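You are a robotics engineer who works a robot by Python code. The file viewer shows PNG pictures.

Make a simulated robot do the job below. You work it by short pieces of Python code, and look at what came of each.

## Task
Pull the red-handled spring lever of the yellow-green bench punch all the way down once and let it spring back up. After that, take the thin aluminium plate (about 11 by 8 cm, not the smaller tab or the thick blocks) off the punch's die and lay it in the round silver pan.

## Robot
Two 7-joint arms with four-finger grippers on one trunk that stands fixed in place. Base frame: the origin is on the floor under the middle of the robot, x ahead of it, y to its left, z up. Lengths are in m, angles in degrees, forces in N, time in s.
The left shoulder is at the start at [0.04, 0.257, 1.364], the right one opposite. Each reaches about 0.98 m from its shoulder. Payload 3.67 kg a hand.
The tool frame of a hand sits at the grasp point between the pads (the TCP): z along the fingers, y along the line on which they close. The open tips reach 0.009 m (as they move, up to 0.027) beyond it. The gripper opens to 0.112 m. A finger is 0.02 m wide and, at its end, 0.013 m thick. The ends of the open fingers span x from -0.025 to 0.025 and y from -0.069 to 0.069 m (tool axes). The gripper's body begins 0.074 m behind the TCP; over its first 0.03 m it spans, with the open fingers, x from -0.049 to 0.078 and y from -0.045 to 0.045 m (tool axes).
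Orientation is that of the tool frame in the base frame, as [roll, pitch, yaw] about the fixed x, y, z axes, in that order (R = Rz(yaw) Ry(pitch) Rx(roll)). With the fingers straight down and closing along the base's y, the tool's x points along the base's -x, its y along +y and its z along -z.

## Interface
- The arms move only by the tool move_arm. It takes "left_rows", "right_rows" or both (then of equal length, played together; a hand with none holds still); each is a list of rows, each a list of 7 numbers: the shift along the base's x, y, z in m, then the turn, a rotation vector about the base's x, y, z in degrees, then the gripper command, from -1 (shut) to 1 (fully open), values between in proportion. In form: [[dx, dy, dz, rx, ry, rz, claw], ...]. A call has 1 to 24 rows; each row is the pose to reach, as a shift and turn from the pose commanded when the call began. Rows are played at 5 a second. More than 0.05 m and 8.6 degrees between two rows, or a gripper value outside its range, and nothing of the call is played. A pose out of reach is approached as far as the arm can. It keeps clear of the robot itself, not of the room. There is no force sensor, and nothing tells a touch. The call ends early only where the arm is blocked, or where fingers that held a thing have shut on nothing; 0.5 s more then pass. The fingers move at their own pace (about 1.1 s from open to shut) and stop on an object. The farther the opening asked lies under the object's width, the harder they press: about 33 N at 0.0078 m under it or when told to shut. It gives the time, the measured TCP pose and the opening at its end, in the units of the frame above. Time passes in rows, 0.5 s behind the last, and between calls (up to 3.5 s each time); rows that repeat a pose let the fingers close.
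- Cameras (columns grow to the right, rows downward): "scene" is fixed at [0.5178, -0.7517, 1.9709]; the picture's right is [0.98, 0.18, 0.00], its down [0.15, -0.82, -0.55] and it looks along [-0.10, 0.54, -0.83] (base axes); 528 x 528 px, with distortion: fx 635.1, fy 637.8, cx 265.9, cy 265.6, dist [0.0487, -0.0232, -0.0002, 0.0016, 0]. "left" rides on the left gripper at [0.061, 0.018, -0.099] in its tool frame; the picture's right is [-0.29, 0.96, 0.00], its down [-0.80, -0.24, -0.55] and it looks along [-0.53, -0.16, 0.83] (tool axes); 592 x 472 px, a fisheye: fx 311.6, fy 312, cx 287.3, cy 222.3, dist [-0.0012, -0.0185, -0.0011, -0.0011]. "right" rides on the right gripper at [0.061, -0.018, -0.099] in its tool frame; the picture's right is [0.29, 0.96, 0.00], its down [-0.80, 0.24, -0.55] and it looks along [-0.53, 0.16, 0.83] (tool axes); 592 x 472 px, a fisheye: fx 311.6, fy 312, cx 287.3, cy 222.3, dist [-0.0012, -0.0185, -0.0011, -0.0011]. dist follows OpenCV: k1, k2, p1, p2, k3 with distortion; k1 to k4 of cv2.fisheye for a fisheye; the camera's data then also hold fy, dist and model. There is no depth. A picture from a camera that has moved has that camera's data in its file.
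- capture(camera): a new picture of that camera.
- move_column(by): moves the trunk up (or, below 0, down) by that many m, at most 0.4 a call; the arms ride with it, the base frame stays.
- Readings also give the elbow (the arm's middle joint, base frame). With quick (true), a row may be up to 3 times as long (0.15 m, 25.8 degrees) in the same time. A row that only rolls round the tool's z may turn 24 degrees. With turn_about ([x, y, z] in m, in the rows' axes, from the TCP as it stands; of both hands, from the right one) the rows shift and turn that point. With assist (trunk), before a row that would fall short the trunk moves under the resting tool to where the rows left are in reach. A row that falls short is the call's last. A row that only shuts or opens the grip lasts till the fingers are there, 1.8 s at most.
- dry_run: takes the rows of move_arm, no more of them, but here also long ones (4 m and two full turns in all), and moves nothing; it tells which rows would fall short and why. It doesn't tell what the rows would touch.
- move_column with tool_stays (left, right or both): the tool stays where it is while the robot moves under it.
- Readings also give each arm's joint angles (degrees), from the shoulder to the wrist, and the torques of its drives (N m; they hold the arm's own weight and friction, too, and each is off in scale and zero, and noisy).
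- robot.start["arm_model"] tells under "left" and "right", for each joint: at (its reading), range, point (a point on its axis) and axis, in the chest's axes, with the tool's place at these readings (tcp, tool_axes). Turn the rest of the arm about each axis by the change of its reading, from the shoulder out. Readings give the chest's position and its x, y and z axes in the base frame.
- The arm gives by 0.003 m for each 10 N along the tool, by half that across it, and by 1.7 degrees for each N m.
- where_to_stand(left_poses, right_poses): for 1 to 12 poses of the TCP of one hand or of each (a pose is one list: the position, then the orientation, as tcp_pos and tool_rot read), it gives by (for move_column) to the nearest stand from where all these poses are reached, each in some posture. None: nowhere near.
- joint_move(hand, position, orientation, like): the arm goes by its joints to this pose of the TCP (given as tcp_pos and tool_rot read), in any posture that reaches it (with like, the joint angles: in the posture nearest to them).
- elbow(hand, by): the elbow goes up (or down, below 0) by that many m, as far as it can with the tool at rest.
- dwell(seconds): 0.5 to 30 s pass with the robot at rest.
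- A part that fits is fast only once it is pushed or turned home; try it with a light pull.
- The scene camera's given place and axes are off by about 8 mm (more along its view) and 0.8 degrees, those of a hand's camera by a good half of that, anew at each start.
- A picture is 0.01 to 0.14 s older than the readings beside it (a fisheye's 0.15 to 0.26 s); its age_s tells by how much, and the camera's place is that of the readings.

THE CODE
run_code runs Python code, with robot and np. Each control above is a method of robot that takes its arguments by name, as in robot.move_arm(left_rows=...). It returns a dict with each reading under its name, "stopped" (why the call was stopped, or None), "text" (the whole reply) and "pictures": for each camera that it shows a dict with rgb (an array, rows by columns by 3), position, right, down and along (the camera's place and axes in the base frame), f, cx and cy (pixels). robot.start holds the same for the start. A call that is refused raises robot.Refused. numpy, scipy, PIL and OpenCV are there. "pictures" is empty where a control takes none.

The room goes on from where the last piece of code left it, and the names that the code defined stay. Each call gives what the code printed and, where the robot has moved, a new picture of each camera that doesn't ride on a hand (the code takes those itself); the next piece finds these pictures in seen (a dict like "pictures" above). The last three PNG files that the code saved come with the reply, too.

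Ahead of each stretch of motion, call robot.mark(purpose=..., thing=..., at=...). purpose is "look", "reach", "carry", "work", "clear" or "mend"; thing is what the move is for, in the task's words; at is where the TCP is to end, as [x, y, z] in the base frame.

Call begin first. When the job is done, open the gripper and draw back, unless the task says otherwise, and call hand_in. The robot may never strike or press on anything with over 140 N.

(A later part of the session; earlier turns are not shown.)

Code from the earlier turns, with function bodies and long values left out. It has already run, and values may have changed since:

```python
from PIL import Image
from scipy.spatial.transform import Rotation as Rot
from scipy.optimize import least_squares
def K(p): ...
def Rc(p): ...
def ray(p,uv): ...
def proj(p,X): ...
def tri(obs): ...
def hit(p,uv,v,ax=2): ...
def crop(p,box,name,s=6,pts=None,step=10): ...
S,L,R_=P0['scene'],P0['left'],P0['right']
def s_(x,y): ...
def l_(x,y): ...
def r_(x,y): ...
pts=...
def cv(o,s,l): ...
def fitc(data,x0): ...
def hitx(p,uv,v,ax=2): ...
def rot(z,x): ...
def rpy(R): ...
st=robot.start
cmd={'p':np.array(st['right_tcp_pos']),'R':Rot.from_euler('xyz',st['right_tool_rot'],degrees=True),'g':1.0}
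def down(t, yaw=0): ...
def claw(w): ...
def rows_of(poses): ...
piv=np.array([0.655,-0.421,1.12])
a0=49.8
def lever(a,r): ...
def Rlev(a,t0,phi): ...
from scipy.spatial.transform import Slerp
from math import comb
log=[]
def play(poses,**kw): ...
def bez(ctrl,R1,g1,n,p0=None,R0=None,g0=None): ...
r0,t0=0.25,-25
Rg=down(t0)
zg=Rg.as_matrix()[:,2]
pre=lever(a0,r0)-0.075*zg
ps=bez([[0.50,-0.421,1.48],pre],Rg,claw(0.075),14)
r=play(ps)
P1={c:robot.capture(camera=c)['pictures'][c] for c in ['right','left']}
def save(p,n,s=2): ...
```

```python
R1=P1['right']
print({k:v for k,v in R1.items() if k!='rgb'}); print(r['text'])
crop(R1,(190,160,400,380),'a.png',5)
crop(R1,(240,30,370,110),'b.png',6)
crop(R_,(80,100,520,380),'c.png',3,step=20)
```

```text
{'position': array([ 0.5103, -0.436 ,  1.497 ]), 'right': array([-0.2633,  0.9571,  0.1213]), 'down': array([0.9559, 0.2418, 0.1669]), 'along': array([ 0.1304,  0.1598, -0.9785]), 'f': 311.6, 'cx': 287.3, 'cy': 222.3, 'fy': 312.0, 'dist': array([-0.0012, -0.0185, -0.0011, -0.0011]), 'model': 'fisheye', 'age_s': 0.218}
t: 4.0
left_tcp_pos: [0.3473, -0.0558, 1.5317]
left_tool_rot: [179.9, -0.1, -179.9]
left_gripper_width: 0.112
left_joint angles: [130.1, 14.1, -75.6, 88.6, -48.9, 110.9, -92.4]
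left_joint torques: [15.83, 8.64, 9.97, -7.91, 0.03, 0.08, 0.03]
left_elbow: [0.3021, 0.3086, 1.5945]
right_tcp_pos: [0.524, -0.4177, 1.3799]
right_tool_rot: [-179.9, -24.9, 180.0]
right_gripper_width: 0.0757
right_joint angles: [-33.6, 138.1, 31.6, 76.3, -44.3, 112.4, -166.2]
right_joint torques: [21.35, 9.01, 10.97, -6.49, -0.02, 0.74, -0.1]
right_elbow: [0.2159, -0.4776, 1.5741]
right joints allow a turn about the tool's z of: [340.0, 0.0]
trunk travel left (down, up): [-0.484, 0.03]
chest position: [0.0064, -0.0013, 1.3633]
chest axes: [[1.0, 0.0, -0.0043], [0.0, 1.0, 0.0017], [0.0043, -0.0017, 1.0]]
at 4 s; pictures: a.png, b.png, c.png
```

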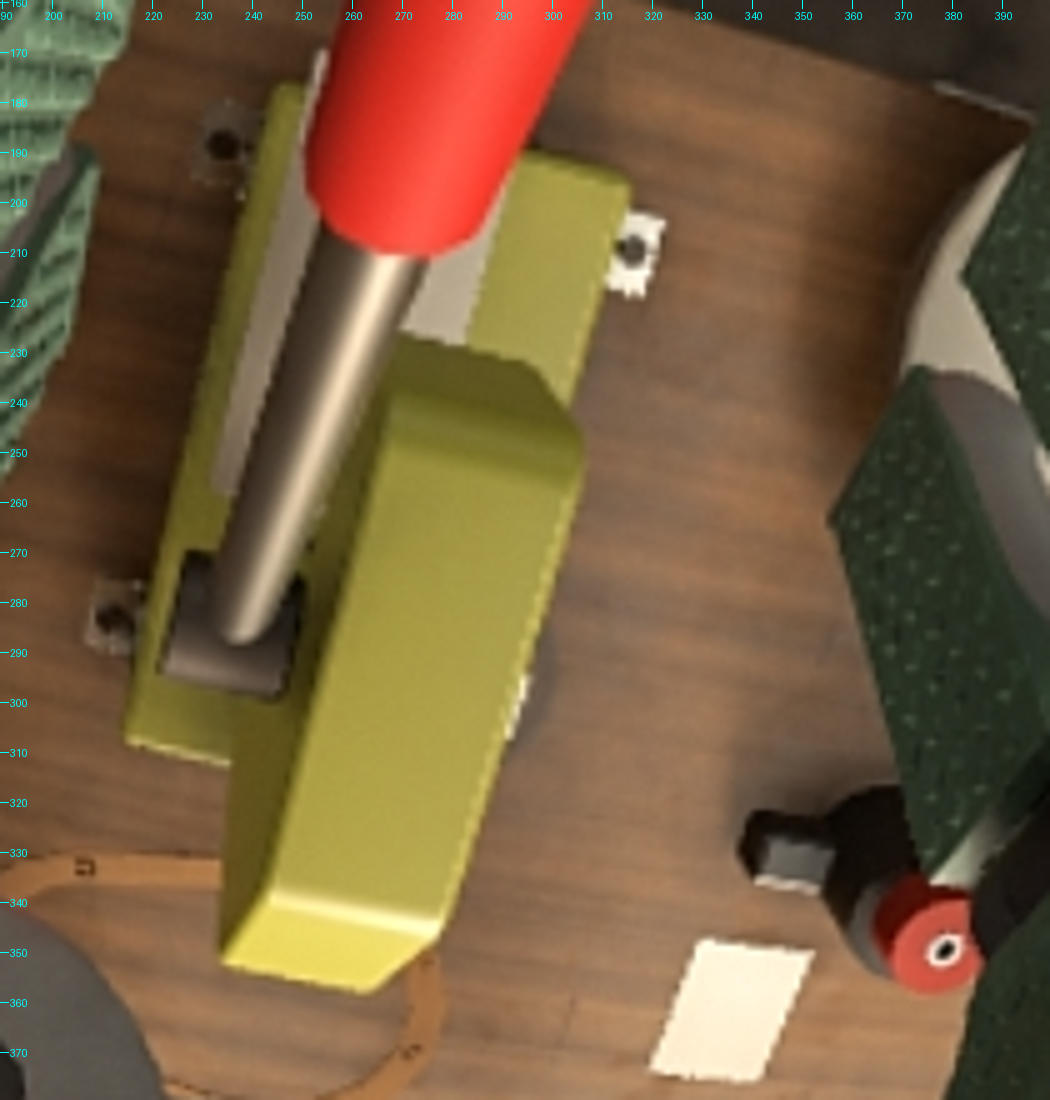

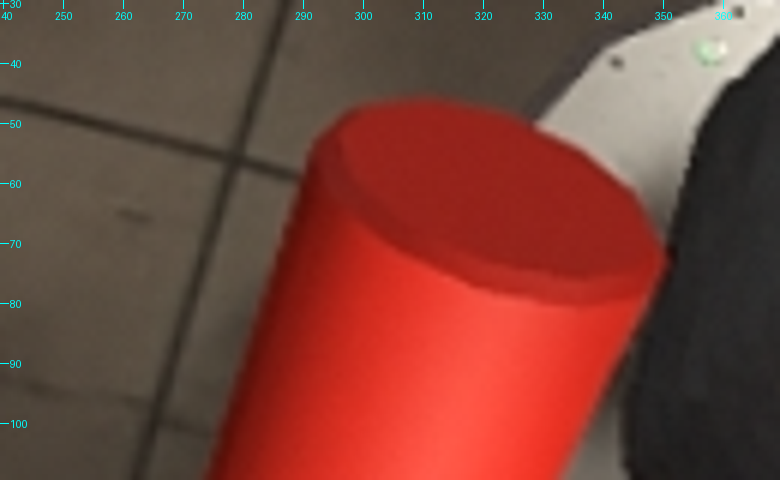

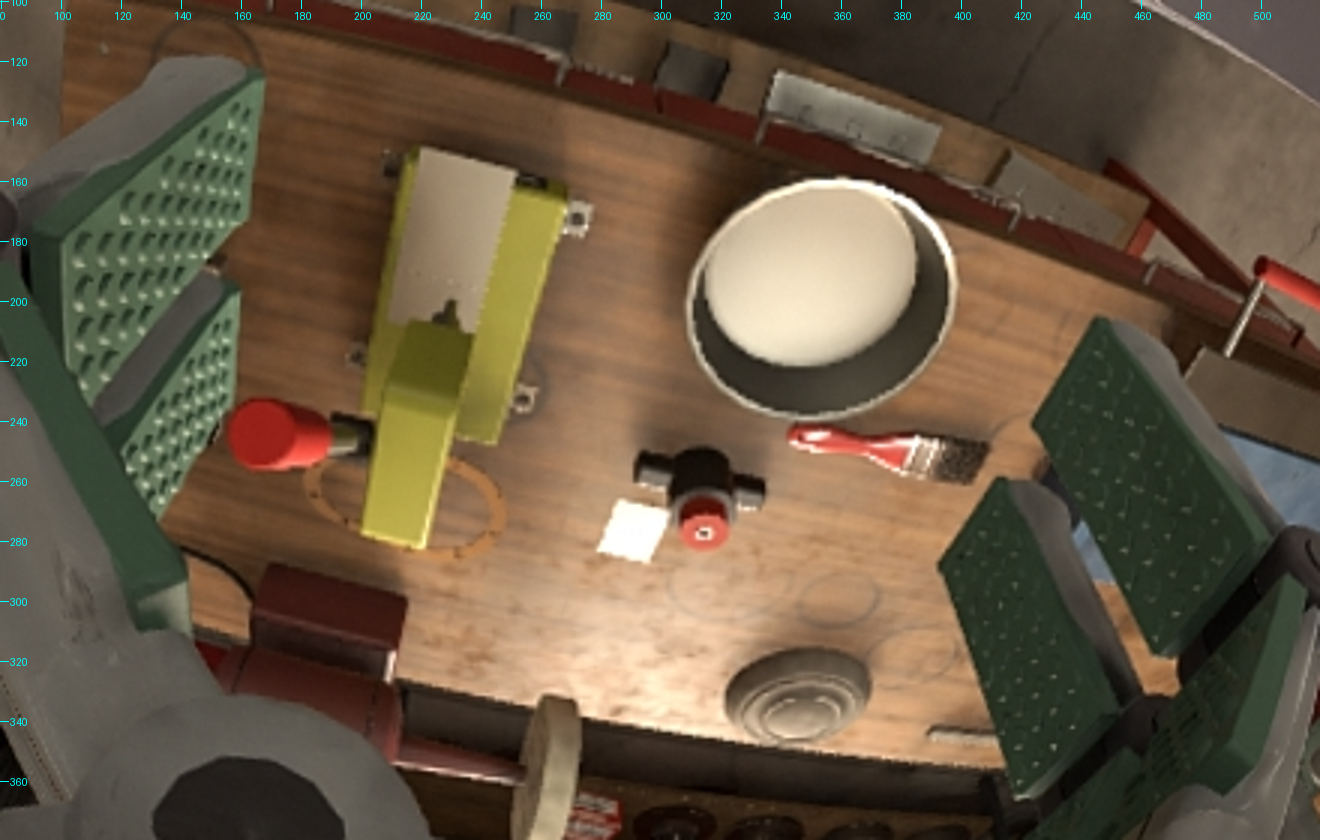

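```python
def q_(x,y): return (190+x/5-.5,160+y/5-.5)
def c_(x,y): return (80+x/3-.5,100+y/3-.5)
S['cam']='s';L['cam']='l';R_['cam']='r';R1['cam']='r'
pts['plate_nearR'].append((R1,q_(316,48)))
pts['plate_farR'].append((R1,q_(211,490)))
pts['bolt_nearL'].append((R1,q_(632,249)))
pts['bolt_nearR'].append((R1,q_(223,145)))
pts['bolt_farR'].append((R1,q_(113,618)))
pts['handle_tip'].append((R1,(240+497/6-.5,30+188/6-.5)))
pts['headtop_backL'].append((R1,q_(444,925)))
pts['headtop_backR'].append((R1,q_(269,896)))
pts['redcap'].append((R1,q_(945,950)))
pts['card1']=[(S,s_(1045,167)),(R_,c_(669,508)),(R1,q_(815,953))]
pts['card2']=[(S,s_(1045,276)),(R_,r_(878,818)),(R1,q_(699,939))]
pts['card3']=[(R_,r_(834,921)),(R1,q_(649,1072))]
pts['hubface']=[(S,s_(667,587)),(R1,q_(174,618))]
pts['spot']=[(R_,c_(104,48)),(R1,(109,134.5)),(L,(90.7,199.3))]
pts['tablecorner']=[(R_,(103,96)),(R1,(99.5,107.5)),(L,(76.7,189.5))]
def corr(p,c):
    q=dict(p); M=Rc(p); q['position']=p['position']+M@c[:3]; M2=M@Rot.from_rotvec(c[3:]).as_matrix()
    q['right'],q['down'],q['along']=M2.T; return q
# fingertip corners in tool frame
Rt=Rot.from_euler('xyz',st['right_tool_rot'],degrees=True); pt0=np.array(st['right_tcp_pos'])
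tips=[([.025,-.056,.009],c_(264,78)),([.005,-.056,.009],c_(249,220)),([-.005,-.056,.009],c_(240,291)),([.025,.056,.009],c_(1094,318)),([.005,.056,.009],c_(1032,425)),([-.005,.056,.009],c_(997,479)),([-.025,.056,.009],c_(938,568))]
for X,uv in tips: print(proj(R_,pt0+Rt.apply(X)).round(1),np.round(uv,1))
def BA(usetips=True):
    names=list(pts); X0=np.array([tri(pts[n])[0] for n in names])
    def f(x):
        C={'s':x[:6],'l':x[6:12],'r':x[12:18]}; dt=x[18:21]; X=x[21:].reshape(-1,3); res=[]; cache={}
        for n,Xi in zip(names,X):
            for p,uv in pts[n]:
                if id(p) not in cache: cache[id(p)]=corr(p,C[p['cam']])
                res+=list((proj(cache[id(p)],Xi)[0]-uv)/0.6)
        if usetips:
            for Xt,uv in tips:
                Xt=np.array(Xt)+dt*[np.sign(Xt[0]),np.sign(Xt[1]),1]
                res+=list((proj(cache[id(R_)],pt0+Rt.apply(Xt))[0]-uv)/1.2)
        res+=list(x[:3]/.008)+list(x[3:6]/.01)+list(x[6:9]/.004)+list(x[9:12]/.007)+list(x[12:15]/.004)+list(x[15:18]/.007)+list(dt/.0007)
        return np.array(res)
    s=least_squares(f,np.r_[np.zeros(21),X0.ravel()],loss='soft_l1',x_scale=.01)
    x=s.x; C={'s':x[:6],'l':x[6:12],'r':x[12:18]}
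    for k in C: print(k,(C[k][:3]*1000).round(1),np.degrees(C[k][3:]).round(2))
    print('rms',np.sqrt(np.mean(s.fun**2)),x[18:21])
    W=dict(zip(names,x[21:].reshape(-1,3)))
    for n in names: print(n,W[n].round(4),[round(float(np.linalg.norm(proj(corr(p,C[p['cam']]),W[n])[0]-uv)),1) for p,uv in pts[n]])
    return C,W
C,W=BA()
```

```text
[[157.3 111.7]] [167.5 125.5]
[[151.7 159.1]] [162.5 172.8]
[[149.8 180.7]] [159.5 196.5]
[[426.7 188.6]] [444.2 205.5]
[[405.8 226.2]] [423.5 241.2]
[[395.8 243.3]] [411.8 259.2]
[[376.9 274.1]] [392.2 288.8]
s [ -9.3  -2.3 -10.4] [-0.12 -0.04 -0.63]
l [-1.7 -0.6  4.4] [-0.07  0.13  0.4 ]
r [-7.2 -7.6  3.4] [-0.33  0.16  0.06]
rms 0.5940134148253479 [ 0.00012077  0.00035624 -0.00011406]
plate_nearL [ 0.5058 -0.355   0.9204] [0.3, 0.1, 0.3]
plate_nearR [ 0.5057 -0.4352  0.9206] [0.0, 0.4, 0.6, 0.5]
plate_farR [ 0.676  -0.4344  0.9208] [0.3, 0.6, 0.4]
bolt_nearL [ 0.5496 -0.2935  0.8866] [0.3, 0.6, 0.3, 0.1]
bolt_nearR [ 0.5499 -0.4603  0.8838] [0.4, 0.8, 0.5]
bolt_farR [ 0.7516 -0.4607  0.8825] [0.3, 0.4, 0.1]
bolt_farL [ 0.7456 -0.2931  0.8908] [0.3, 0.2]
handle_tip [ 0.4493 -0.4258  1.358 ] [0.1, 0.1, 0.1]
headtop_backL [ 0.711  -0.3549  1.1456] [0.3, 0.5, 0.1, 0.7]
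headtop_backR [ 0.71   -0.4015  1.1471] [0.1, 0.3, 0.2]
redcap [ 0.7914 -0.0977  0.9742] [0.2, 0.1, 0.3, 0.5]
brushhole [ 0.7095 -0.018   0.8966] [0.1, 0.1, 0.2]
card1 [ 0.852  -0.1078  0.8824] [0.1, 1.4, 0.9]
card2 [ 0.8517 -0.1663  0.8821] [0.2, 0.3, 0.4]
card3 [ 0.9325 -0.1666  0.8832] [0.5, 0.3]
hubface [ 0.6488 -0.4394  1.1256] [0.5, 0.4]
spot [ 0.5027 -0.7537  0.8689] [0.6, 0.4, 1.4]
tablecorner [ 0.4512 -0.7949  0.8688] [0.1, 0.1, 0.2]
at 4 s; pictures: none, as the robot has not moved
```

```python
C2,W2=BA(False)
Sc=corr(S,C['s'])
tp=[pt0+Rt.apply([x,y,.009]) for x in (.025,.005,-.005,-.025) for y in (.056,-.056,-.069)]
crop(S,(20,0,190,220),'a.png',5,pts=proj(Sc,tp))
R1c=corr(R1,C['r'])
piv=np.array([0.6488,-0.4255,1.1256]); d=W['handle_tip']-piv; a0=np.degrees(np.arctan2(d[2],-d[0])); print(a0,np.linalg.norm(d))
lv=[lever(a0,x) for x in (0,.05,.1,.15,.2,.25,.306)]
crop(S,(240,290,520,528),'b.png',4,pts=proj(Sc,lv))
crop(R1,(190,30,400,330),'c.png',3,pts=proj(R1c,lv))
```

```text
s [-2.  -6.3 -8.2] [-0.02 -0.14 -0.54]
l [2.2 0.4 3. ] [-0.1   0.45  0.4 ]
r [-2.2 -0.8  4.7] [-0.21  0.24  0.09]
rms 0.531625163683779 [-3.51074544e-21 -3.26724538e-19 -6.32537588e-21]
plate_nearL [ 0.5096 -0.3476  0.9208] [0.2, 0.1, 0.3]
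plate_nearR [ 0.5096 -0.428   0.9209] [0.1, 0.4, 0.5, 0.5]
plate_farR [ 0.68   -0.4272  0.9209] [0.3, 0.6, 0.4]
bolt_nearL [ 0.5535 -0.2861  0.8867] [0.4, 0.6, 0.2, 0.2]
bolt_nearR [ 0.5538 -0.4531  0.8842] [0.4, 0.9, 0.5]
bolt_farR [ 0.7555 -0.4535  0.8824] [0.3, 0.4, 0.1]
bolt_farL [ 0.7501 -0.2855  0.8903] [0.2, 0.2]
handle_tip [ 0.4545 -0.4191  1.3588] [0.0, 0.0, 0.0]
headtop_backL [ 0.7154 -0.3481  1.1462] [0.4, 0.4, 0.3, 0.8]
headtop_backR [ 0.7145 -0.3946  1.1473] [0.1, 0.2, 0.2]
redcap [ 0.796  -0.09    0.9737] [0.3, 0.1, 0.1, 0.4]
brushhole [ 0.7139 -0.0098  0.896 ] [0.1, 0.1, 0.3]
card1 [ 0.8565 -0.0999  0.8814] [0.1, 1.2, 0.8]
card2 [ 0.856  -0.1587  0.8815] [0.2, 0.3, 0.5]
card3 [ 0.9375 -0.1588  0.8816] [0.3, 0.2]
hubface [ 0.6533 -0.4325  1.1258] [0.5, 0.4]
spot [ 0.5066 -0.7468  0.8687] [0.6, 0.5, 1.1]
tablecorner [ 0.4552 -0.7885  0.8679] [0.2, 0.2, 0.5]
49.351159013182155 0.30627031684404166
at 4 s; pictures: a.png, b.png, c.png
```

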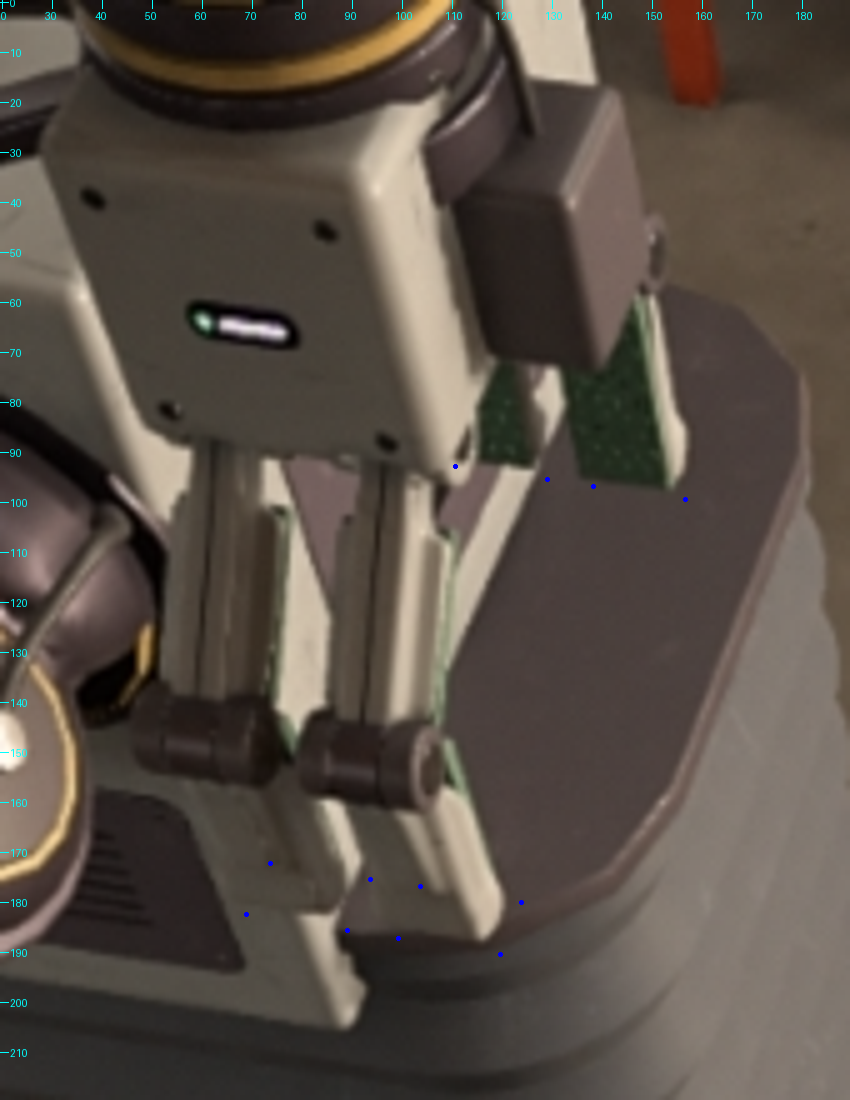

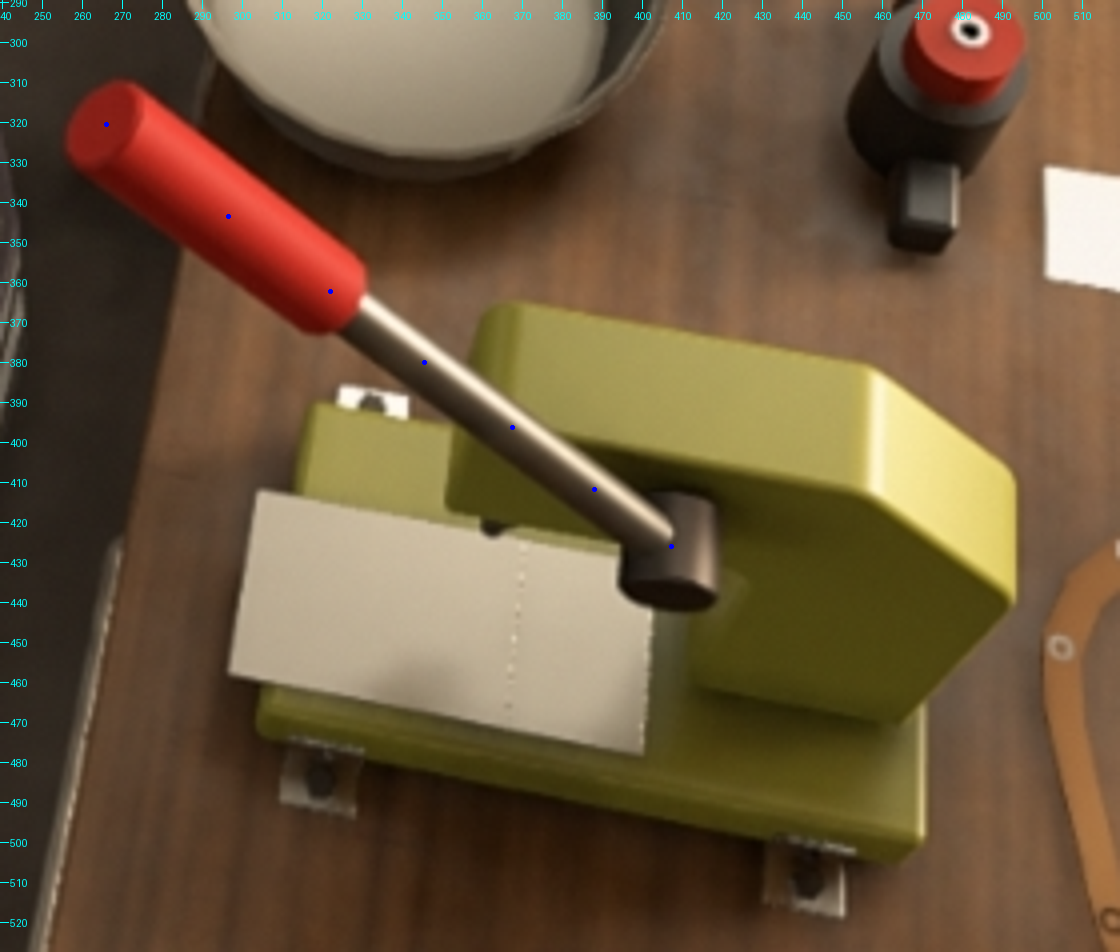

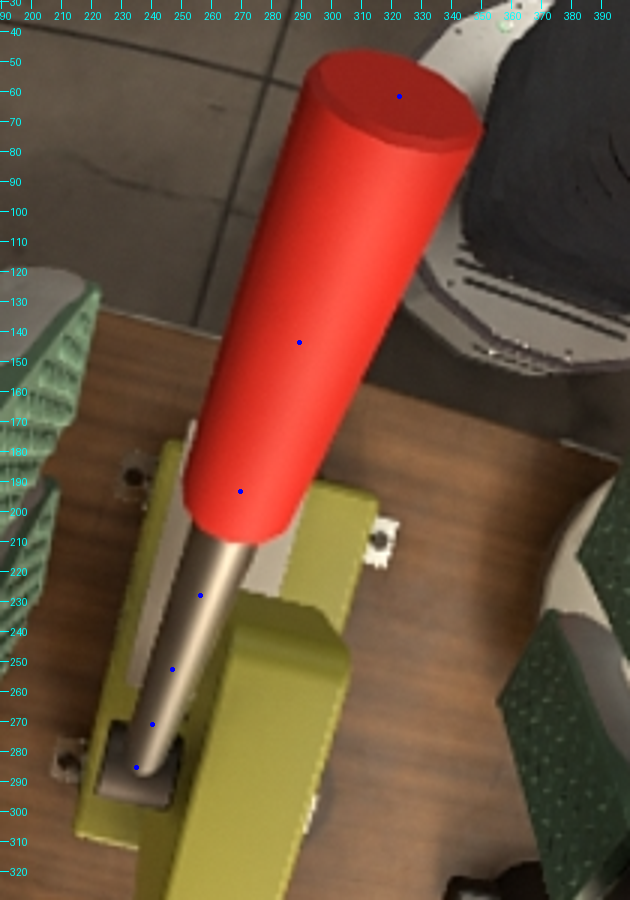

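```python
piv=np.array([0.650,-0.4265,1.1255]); a0=49.4; r0=0.252
def lpose(a,g=-1):
    Rr=down(t0+a0-a); return (lever(a,r0)-0.003*Rr.as_matrix()[:,2],Rr,g)
gp=lpose(a0)
ps=bez([gp[0]],gp[1],claw(0.055),6)
r=play(ps)
R2=robot.capture(camera='right')['pictures']['right'];R2['cam']='r'
Rm=Rot.from_euler('xyz',r['right_tool_rot'],degrees=True); pm=np.array(r['right_tcp_pos'])
u=(lever(a0,1)-piv)
crop(R2,(0,0,592,472),'a.png',2,pts=proj(corr(R2,C['r']),[pm+Rm.apply([0,0,.003])+u*s for s in (-.25,-.1,-.05,-.025,0,.025,.05)]),step=50)
```

```text
stopped: None | cmd [ 0.4873 -0.4265  1.3196] [ 180.  -25. -180.] | tcp [0.4851, -0.4231, 1.32] [179.9, -25.2, -179.9] w 0.056
 q [-29.7, 130.5, 27.8, 89.5, -47.9, 106.5, -162.0] tau [18.58, 11.61, 12.64, -6.18, 0.15, 0.85, -0.23]
at 6 s; pictures: scene, a.png
```

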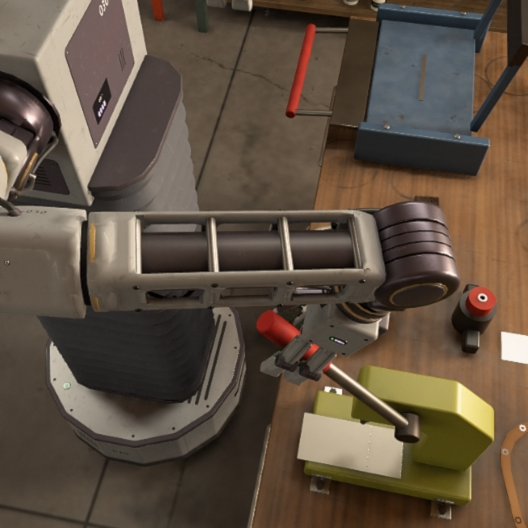

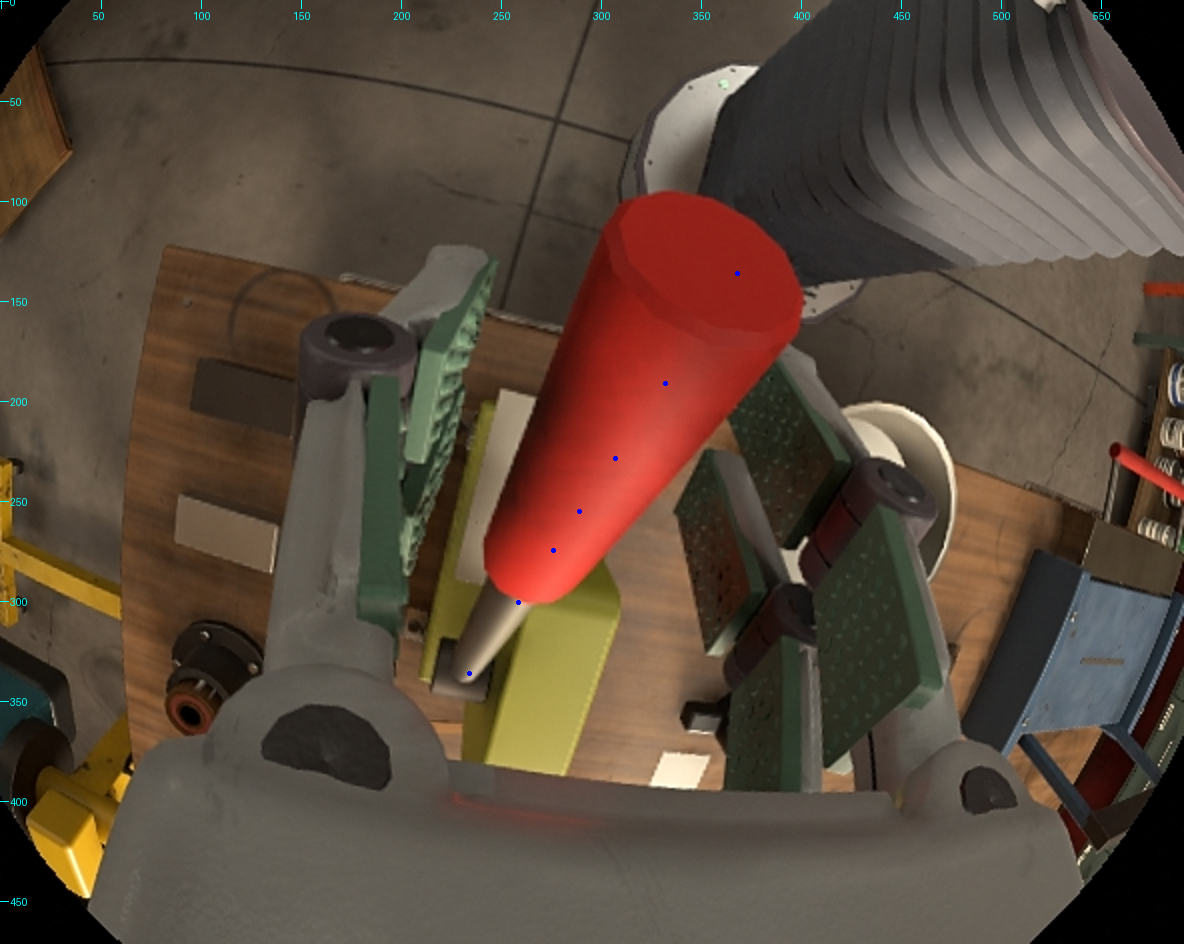

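```python
am=robot.start['arm_model']['right']
def fk(q,r):
    Rr=np.eye(3);t=np.zeros(3);P=[];A=[]
    for i in range(7):
        p=np.array(am['point'][i]);a=np.array(am['axis'][i]);a/=np.linalg.norm(a)
        P.append(Rr@p+t);A.append(Rr@a)
        Ri=Rot.from_rotvec(a*(q[i]-am['at'][i]),degrees=True).as_matrix()
        t=Rr@(p-Ri@p)+t;Rr=Rr@Ri
    Cx=np.array(r['chest axes']).T;cp=np.array(r['chest position'])
    return [Cx@p+cp for p in P],[Cx@a for a in A],Cx@(Rr@np.array(am['tcp'])+t)+cp
cmd['p']=cmd['p']+[-0.0017,0.0033,0.0006]   # bookkeeping: align with readings
piv=np.array([0.649,-0.426,1.126])
robot.mark(purpose='reach',thing='red-handled spring lever',at=lpose(a0)[0].tolist())
r=play([lpose(a0,claw(0.04)),lpose(a0,-1)])
G0=robot.capture(camera='right')['pictures']['right']
assert 0.02<r['right_gripper_width']<0.035
robot.mark(purpose='work',thing='red-handled spring lever',at=lpose(a0-40)[0].tolist())
r=play([lpose(a0-d) for d in (1.5,4.5,9,14,19,24,29,33.5,37,40)])
G1=robot.capture(camera='right')['pictures']['right'];L1=robot.capture(camera='left')['pictures']['left']
Image.fromarray(np.hstack([G0['rgb'],G1['rgb']])).save('a.png')
crop(L1,(20,60,280,310),'b.png',4)
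```

```text
stopped: None | cmd [ 0.4863 -0.426   1.3201] [180. -25. 180.] | tcp [0.4864, -0.4242, 1.3213] [179.6, -25.2, -179.7] w 0.0276
 q [-29.8, 130.3, 27.8, 89.1, -47.9, 106.7, -162.5] tau [19.61, 10.48, 11.62, -6.23, -0.39, 1.12, -0.16]
stopped: None | cmd [ 0.3996 -0.426   1.1701] [180.  15. 180.] | tcp [0.3971, -0.4245, 1.1765] [-179.8, 15.6, -179.9] w 0.0276
 q [-21.0, 61.2, 36.4, 136.9, -108.9, 103.9, -153.0] tau [5.92, 12.3, 8.7, 0.34, -0.68, -0.74, -0.09]
at 10 s; pictures: scene, a.png, b.png
```

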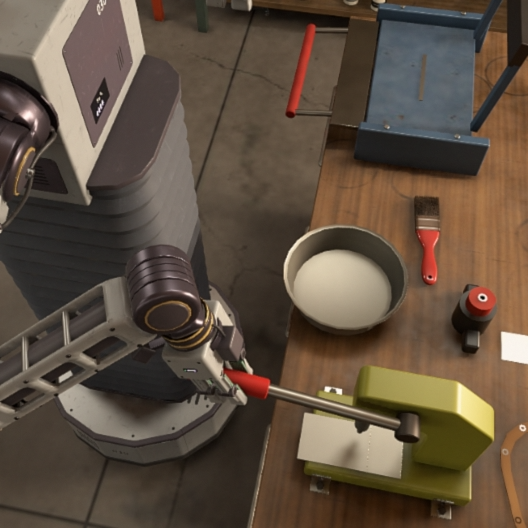

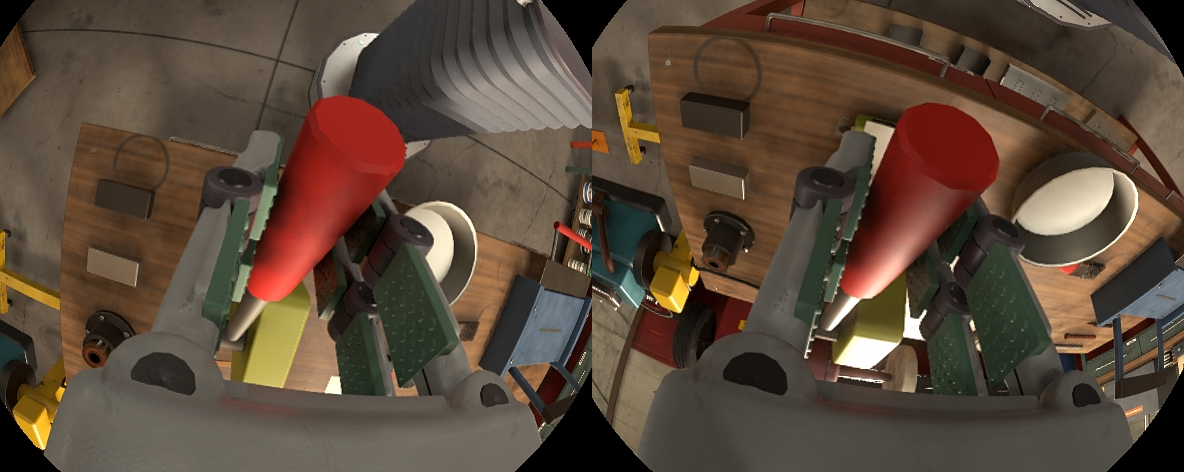

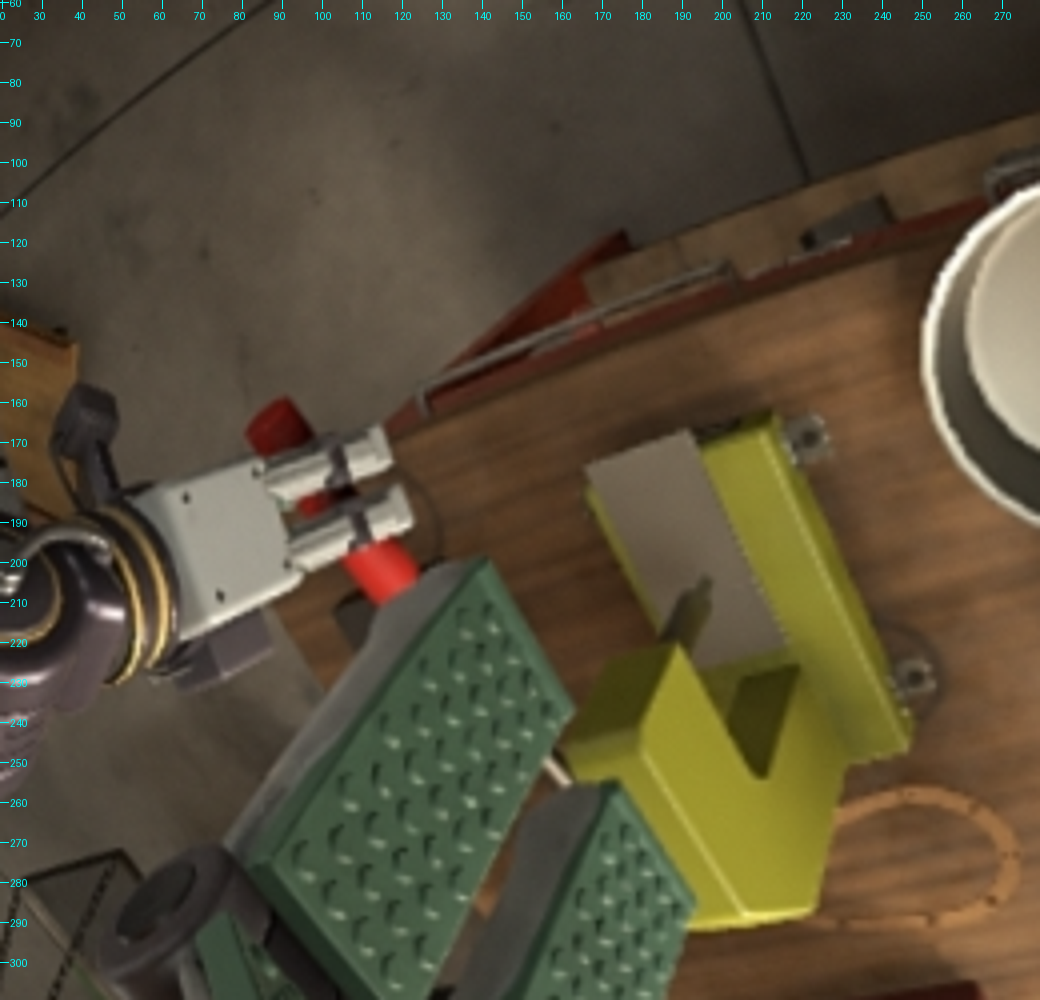

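```python
Lc=corr(L,C['l']);Rc0=corr(R_,C['r']);L1c=corr(L1,C['l'])
S1=robot.capture(camera='scene')['pictures']['scene']
print('tip0',tri([(Lc,l_(313,438)),(Rc0,r_(543,422)),(Sc,s_(492,530))]))
crop(S1,(330,390,430,480),'a.png',8)
crop(L1,(170,185,225,235),'b.png',12)
crop(G1,(190,90,420,380),'c.png',3)
for y in (-0.376,-0.38): print(hit(L1c,(196,204.5),y,1))
```

```text
tip0 (array([ 0.5997, -0.3791,  0.9872]), [0.0009, 0.0002, 0.0007])
[ 0.5982 -0.376   0.9496]
[ 0.6018 -0.38    0.9415]
at 10 s; pictures: a.png, b.png, c.png
```

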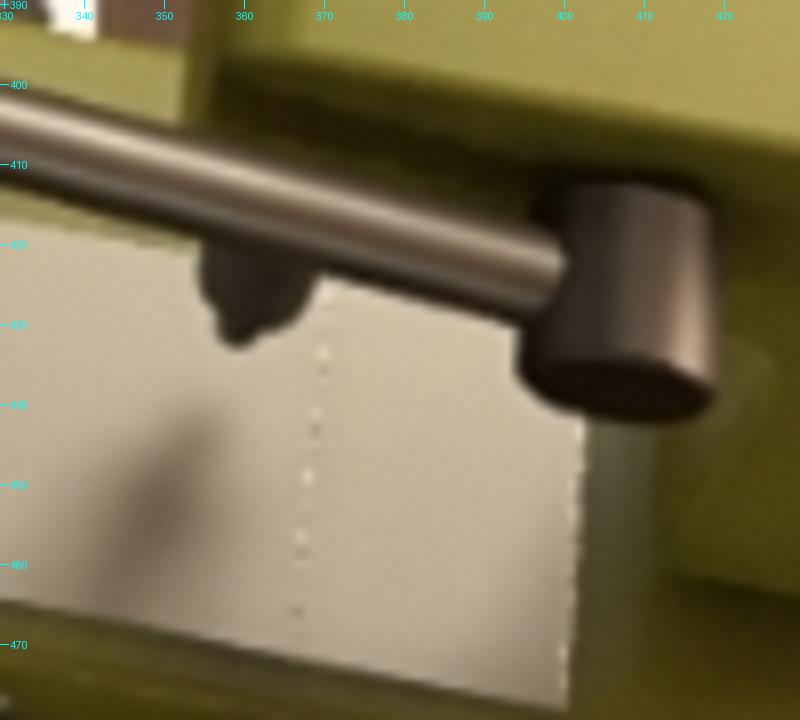

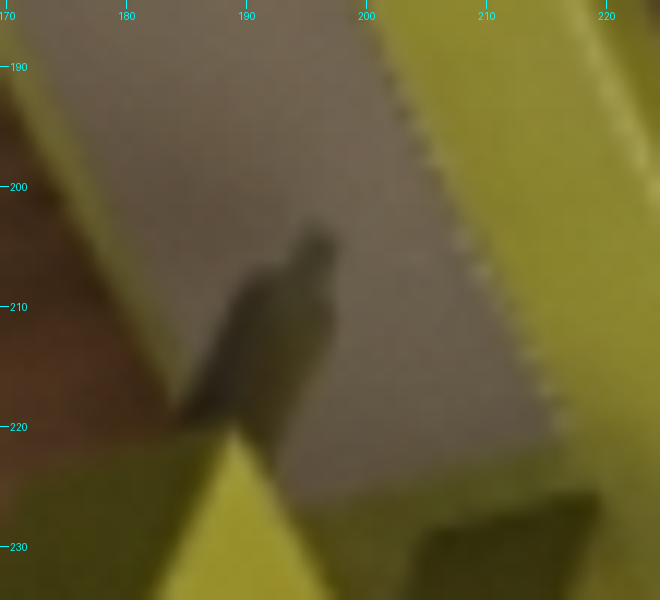

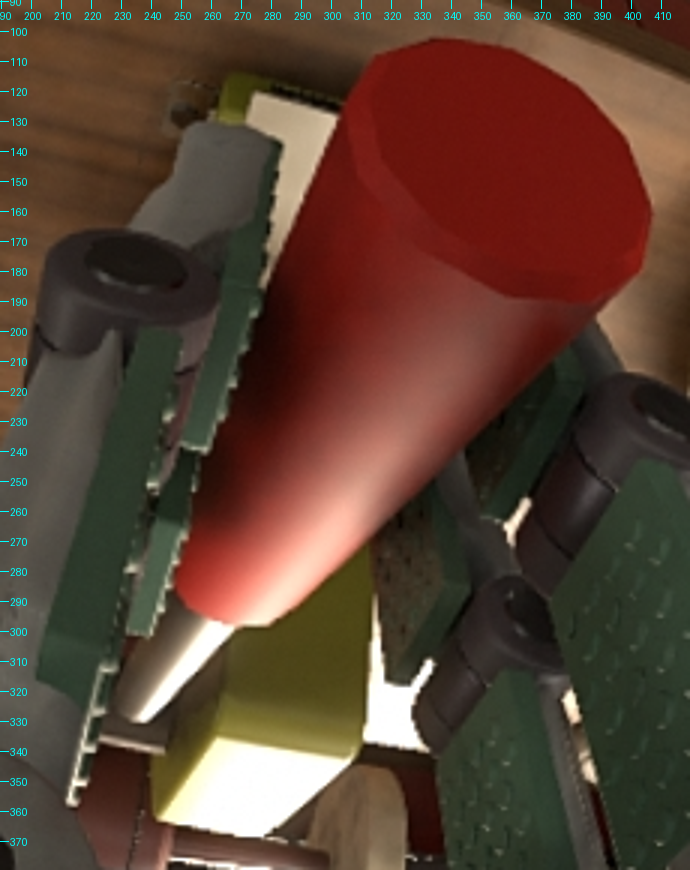

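```python
print('tip1',tri([(L1c,(195.7,204.0)),(Sc,(359.2,431.0))]))
def lev_ang(uv):
    X=hitx(Sc,uv,-0.4255,1); d=X-np.array([0.6488,-0.4255,1.1256]); return np.degrees(np.arctan2(d[2],-d[0])),np.linalg.norm(d)
print(lev_ang((270,390)),lev_ang((330,405.3)))
print(robot.dry_run(right_rows=rows_of([lpose(a0-d) for d in range(44,92,4)]))['text'])
```

```text
tip1 (array([ 0.6   , -0.3789,  0.9435]), [0.0007, 0.0007])
(np.float64(10.979922060449354), np.float64(0.1963881902668249)) (np.float64(11.796765813455945), np.float64(0.11147646608645434))
every row is in reach
at 10 s; pictures: scene
```

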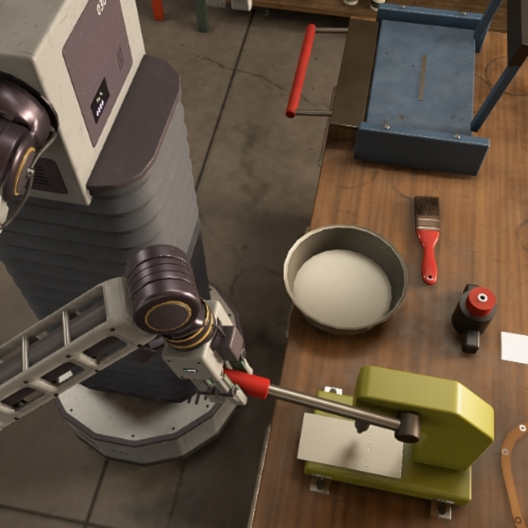

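```python
def check(tag='a'):
    Sx=robot.capture(camera='scene')['pictures']['scene'];Gx=robot.capture(camera='right')['pictures']['right'];Lx=robot.capture(camera='left')['pictures']['left']
    crop(Sx,(220,380,430,490),'a.png',5)
    Image.fromarray(np.hstack([G1['rgb'],Gx['rgb']])).save('b.png')
    crop(Lx,(160,160,230,235),'c.png',8)
    return Sx,Gx,Lx
robot.mark(purpose='work',thing='red-handled spring lever',at=lpose(a0-59)[0].tolist())
r=play([lpose(a0-d) for d in (42,45.5,49.5,53,55.5,57.5,59)])
print(np.array(r['right_tcp_pos'])-cmd['p'])
S2,G2,L2=check()
```

```text
stopped: None | cmd [ 0.3989 -0.426   1.0865] [180.  34. 180.] | tcp [0.391, -0.4257, 1.092] [-179.6, 34.4, -179.7] w 0.0276
 q [-41.9, 41.5, 38.6, 144.5, -131.6, 76.3, -164.2] tau [3.74, 9.42, 8.89, 3.35, -0.66, -2.57, -0.2]
[-0.00785142  0.0003      0.00553861]
at 11 s; pictures: scene, a.png, b.png, c.png
```

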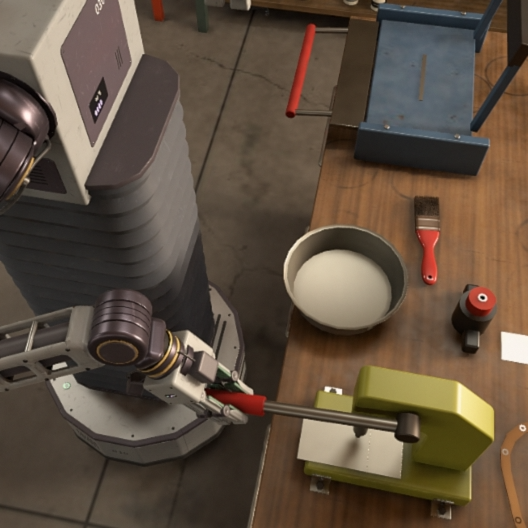

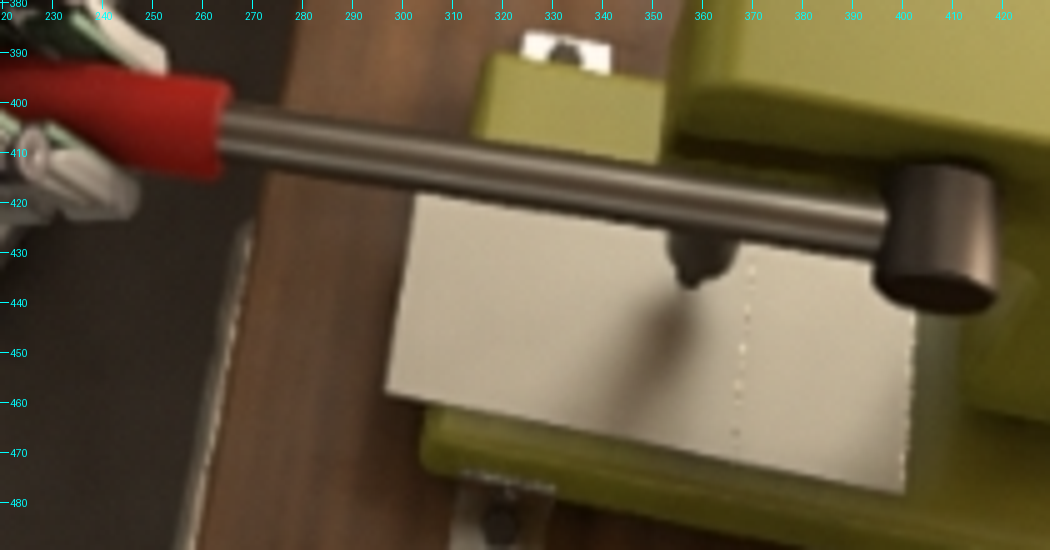

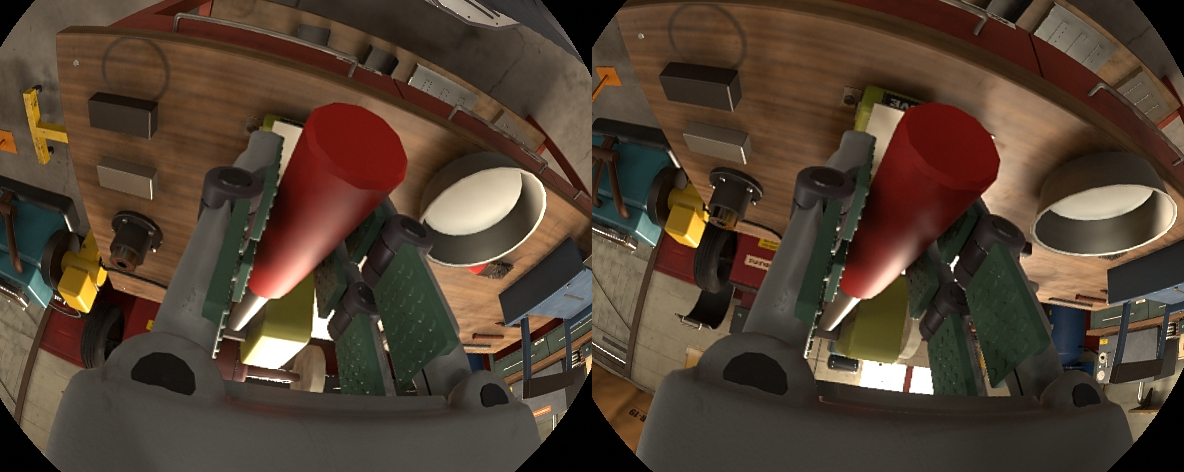

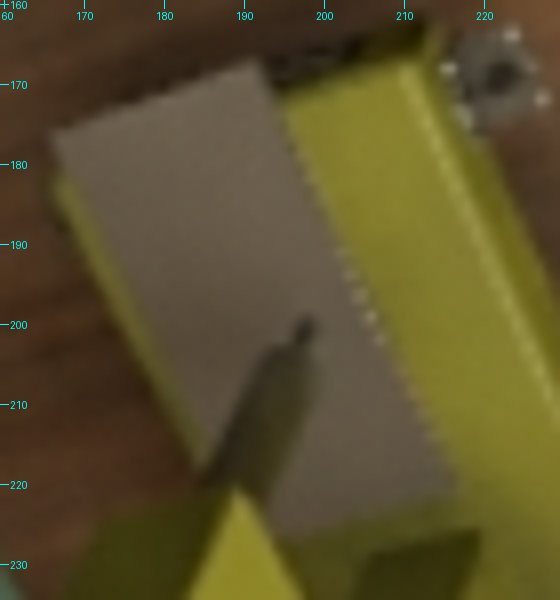

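```python
def rod_angle(Sx):
    # red handle's inner end / rod centre by redness across the rod
    im=Sx['rgb'].astype(float); out=[]
    best=None
    from scipy.ndimage import map_coordinates
    sat=(im[...,0]-im[...,2])/(im.sum(2)+1)
    for a in np.arange(-30,55,.1):
        c=np.array([0.6488,-0.4255,1.1256]); u=np.array([-np.cos(np.radians(a)),0,np.sin(np.radians(a))])
        uv=proj(Sc,[c+u*s for s in np.linspace(.2,.212,6)])
        sc=sum(map_coordinates(sat,[uv[:,1]+dv,uv[:,0]],order=1).sum()*(1-(dv/13)**2) for dv in range(-12,13))
        if best is None or sc>best[0]: best=(sc,a)
    return round(best[1],1)
print(rod_angle(S),rod_angle(S1),rod_angle(S2))
print('tip2',tri([(L1c,(197.4,200.3)),(Sc,(357.8,435.5))]))
def lp2(d,dt,rr):
    p=lever(a0-d,rr)-0.003*down(t0+d).as_matrix()[:,2]; return (p,down(t0+dt),-1)
robot.mark(purpose='work',thing='red-handled spring lever',at=lp2(64,62,.255)[0].tolist())
r=play([lp2(60.7,60,.253),lp2(62.5,61,.254),lp2(64,62,.255)])
print(np.array(r['right_tcp_pos'])-cmd['p'])
S3,G3,L3=check(); print(rod_angle(S3))
```

```text
46.9 9.5 -5.2
tip2 (array([ 0.6003, -0.3795,  0.923 ]), [0.0006, 0.0006])
stopped: None | cmd [ 0.4003 -0.426   1.0641] [180.  37. 180.] | tcp [0.3958, -0.4245, 1.0759] [-179.8, 38.7, -179.7] w 0.0269
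 q [-47.2, 40.9, 38.1, 143.9, -134.6, 66.4, -164.1] tau [-3.0, 6.88, 2.41, -0.98, -0.02, 1.15, -0.1]
[-0.0045462   0.0015      0.01184625]
-5.5
at 12 s; pictures: scene, a.png, b.png, c.png
```

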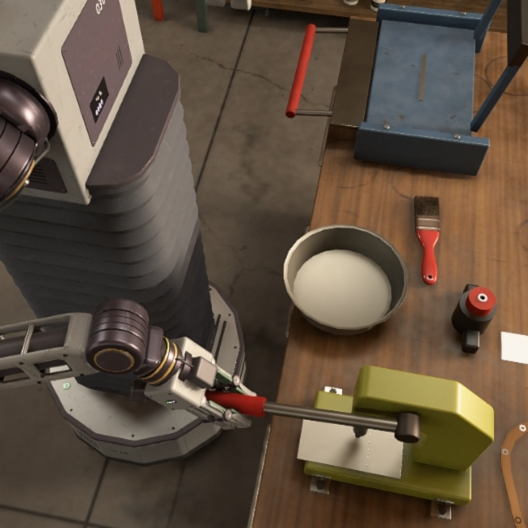

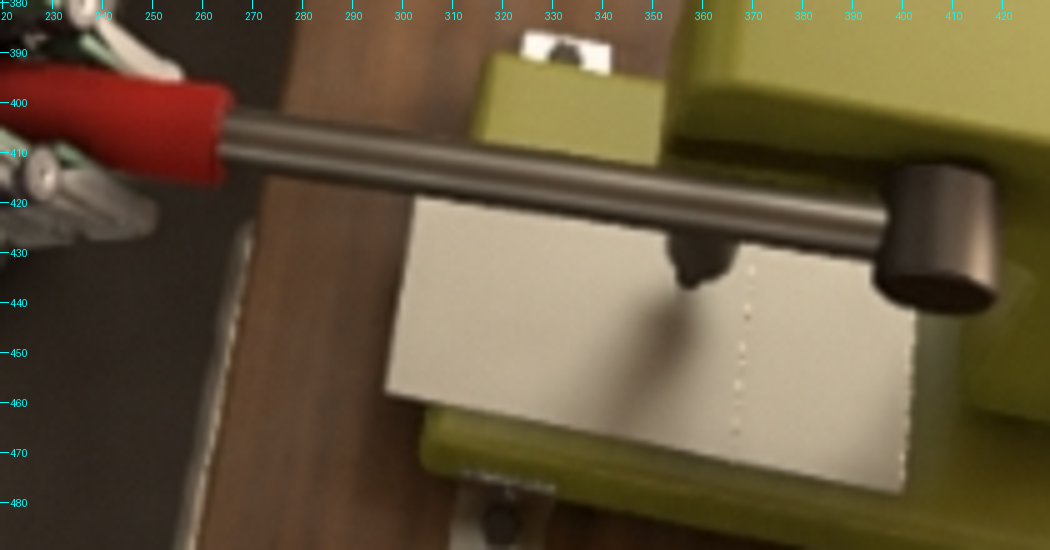

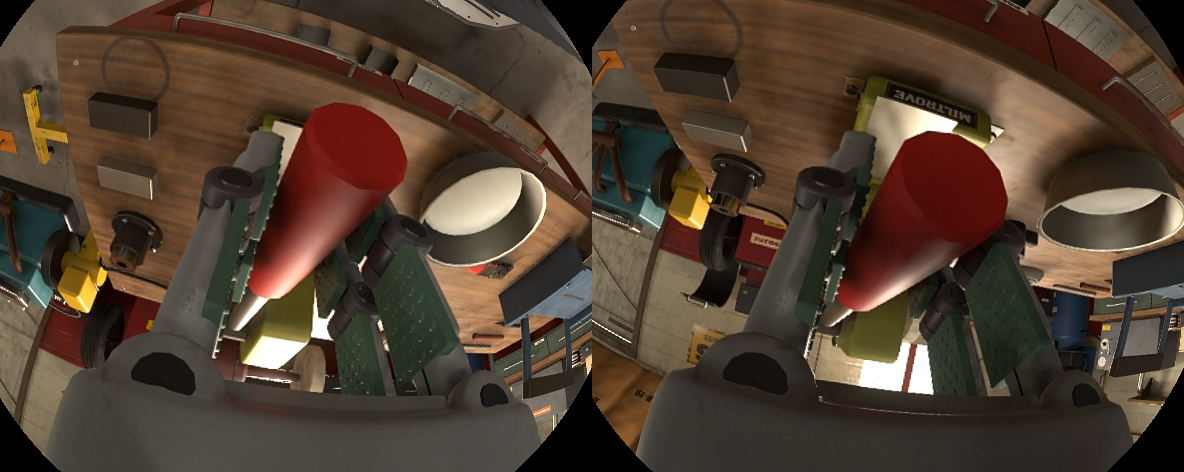

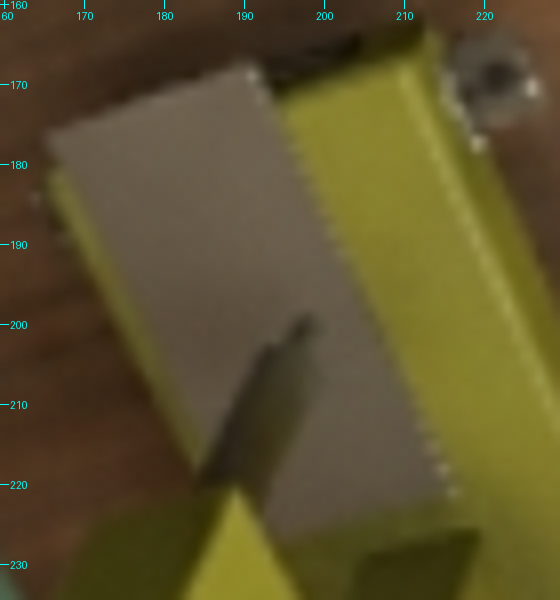

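```python
print(lev_ang((264,406.5)))
G3['cam']='r';G2['cam']='r';G1['cam']='r'
crop(G3,(240,60,420,200),'a.png',6)
crop(S,(285,375,365,500),'b.png',8)
crop(R_,(200,138,285,185),'c.png',12)
```

```text
(np.float64(-7.864943898066998), np.float64(0.20286043367709444))
at 12 s; pictures: a.png, b.png, c.png
```

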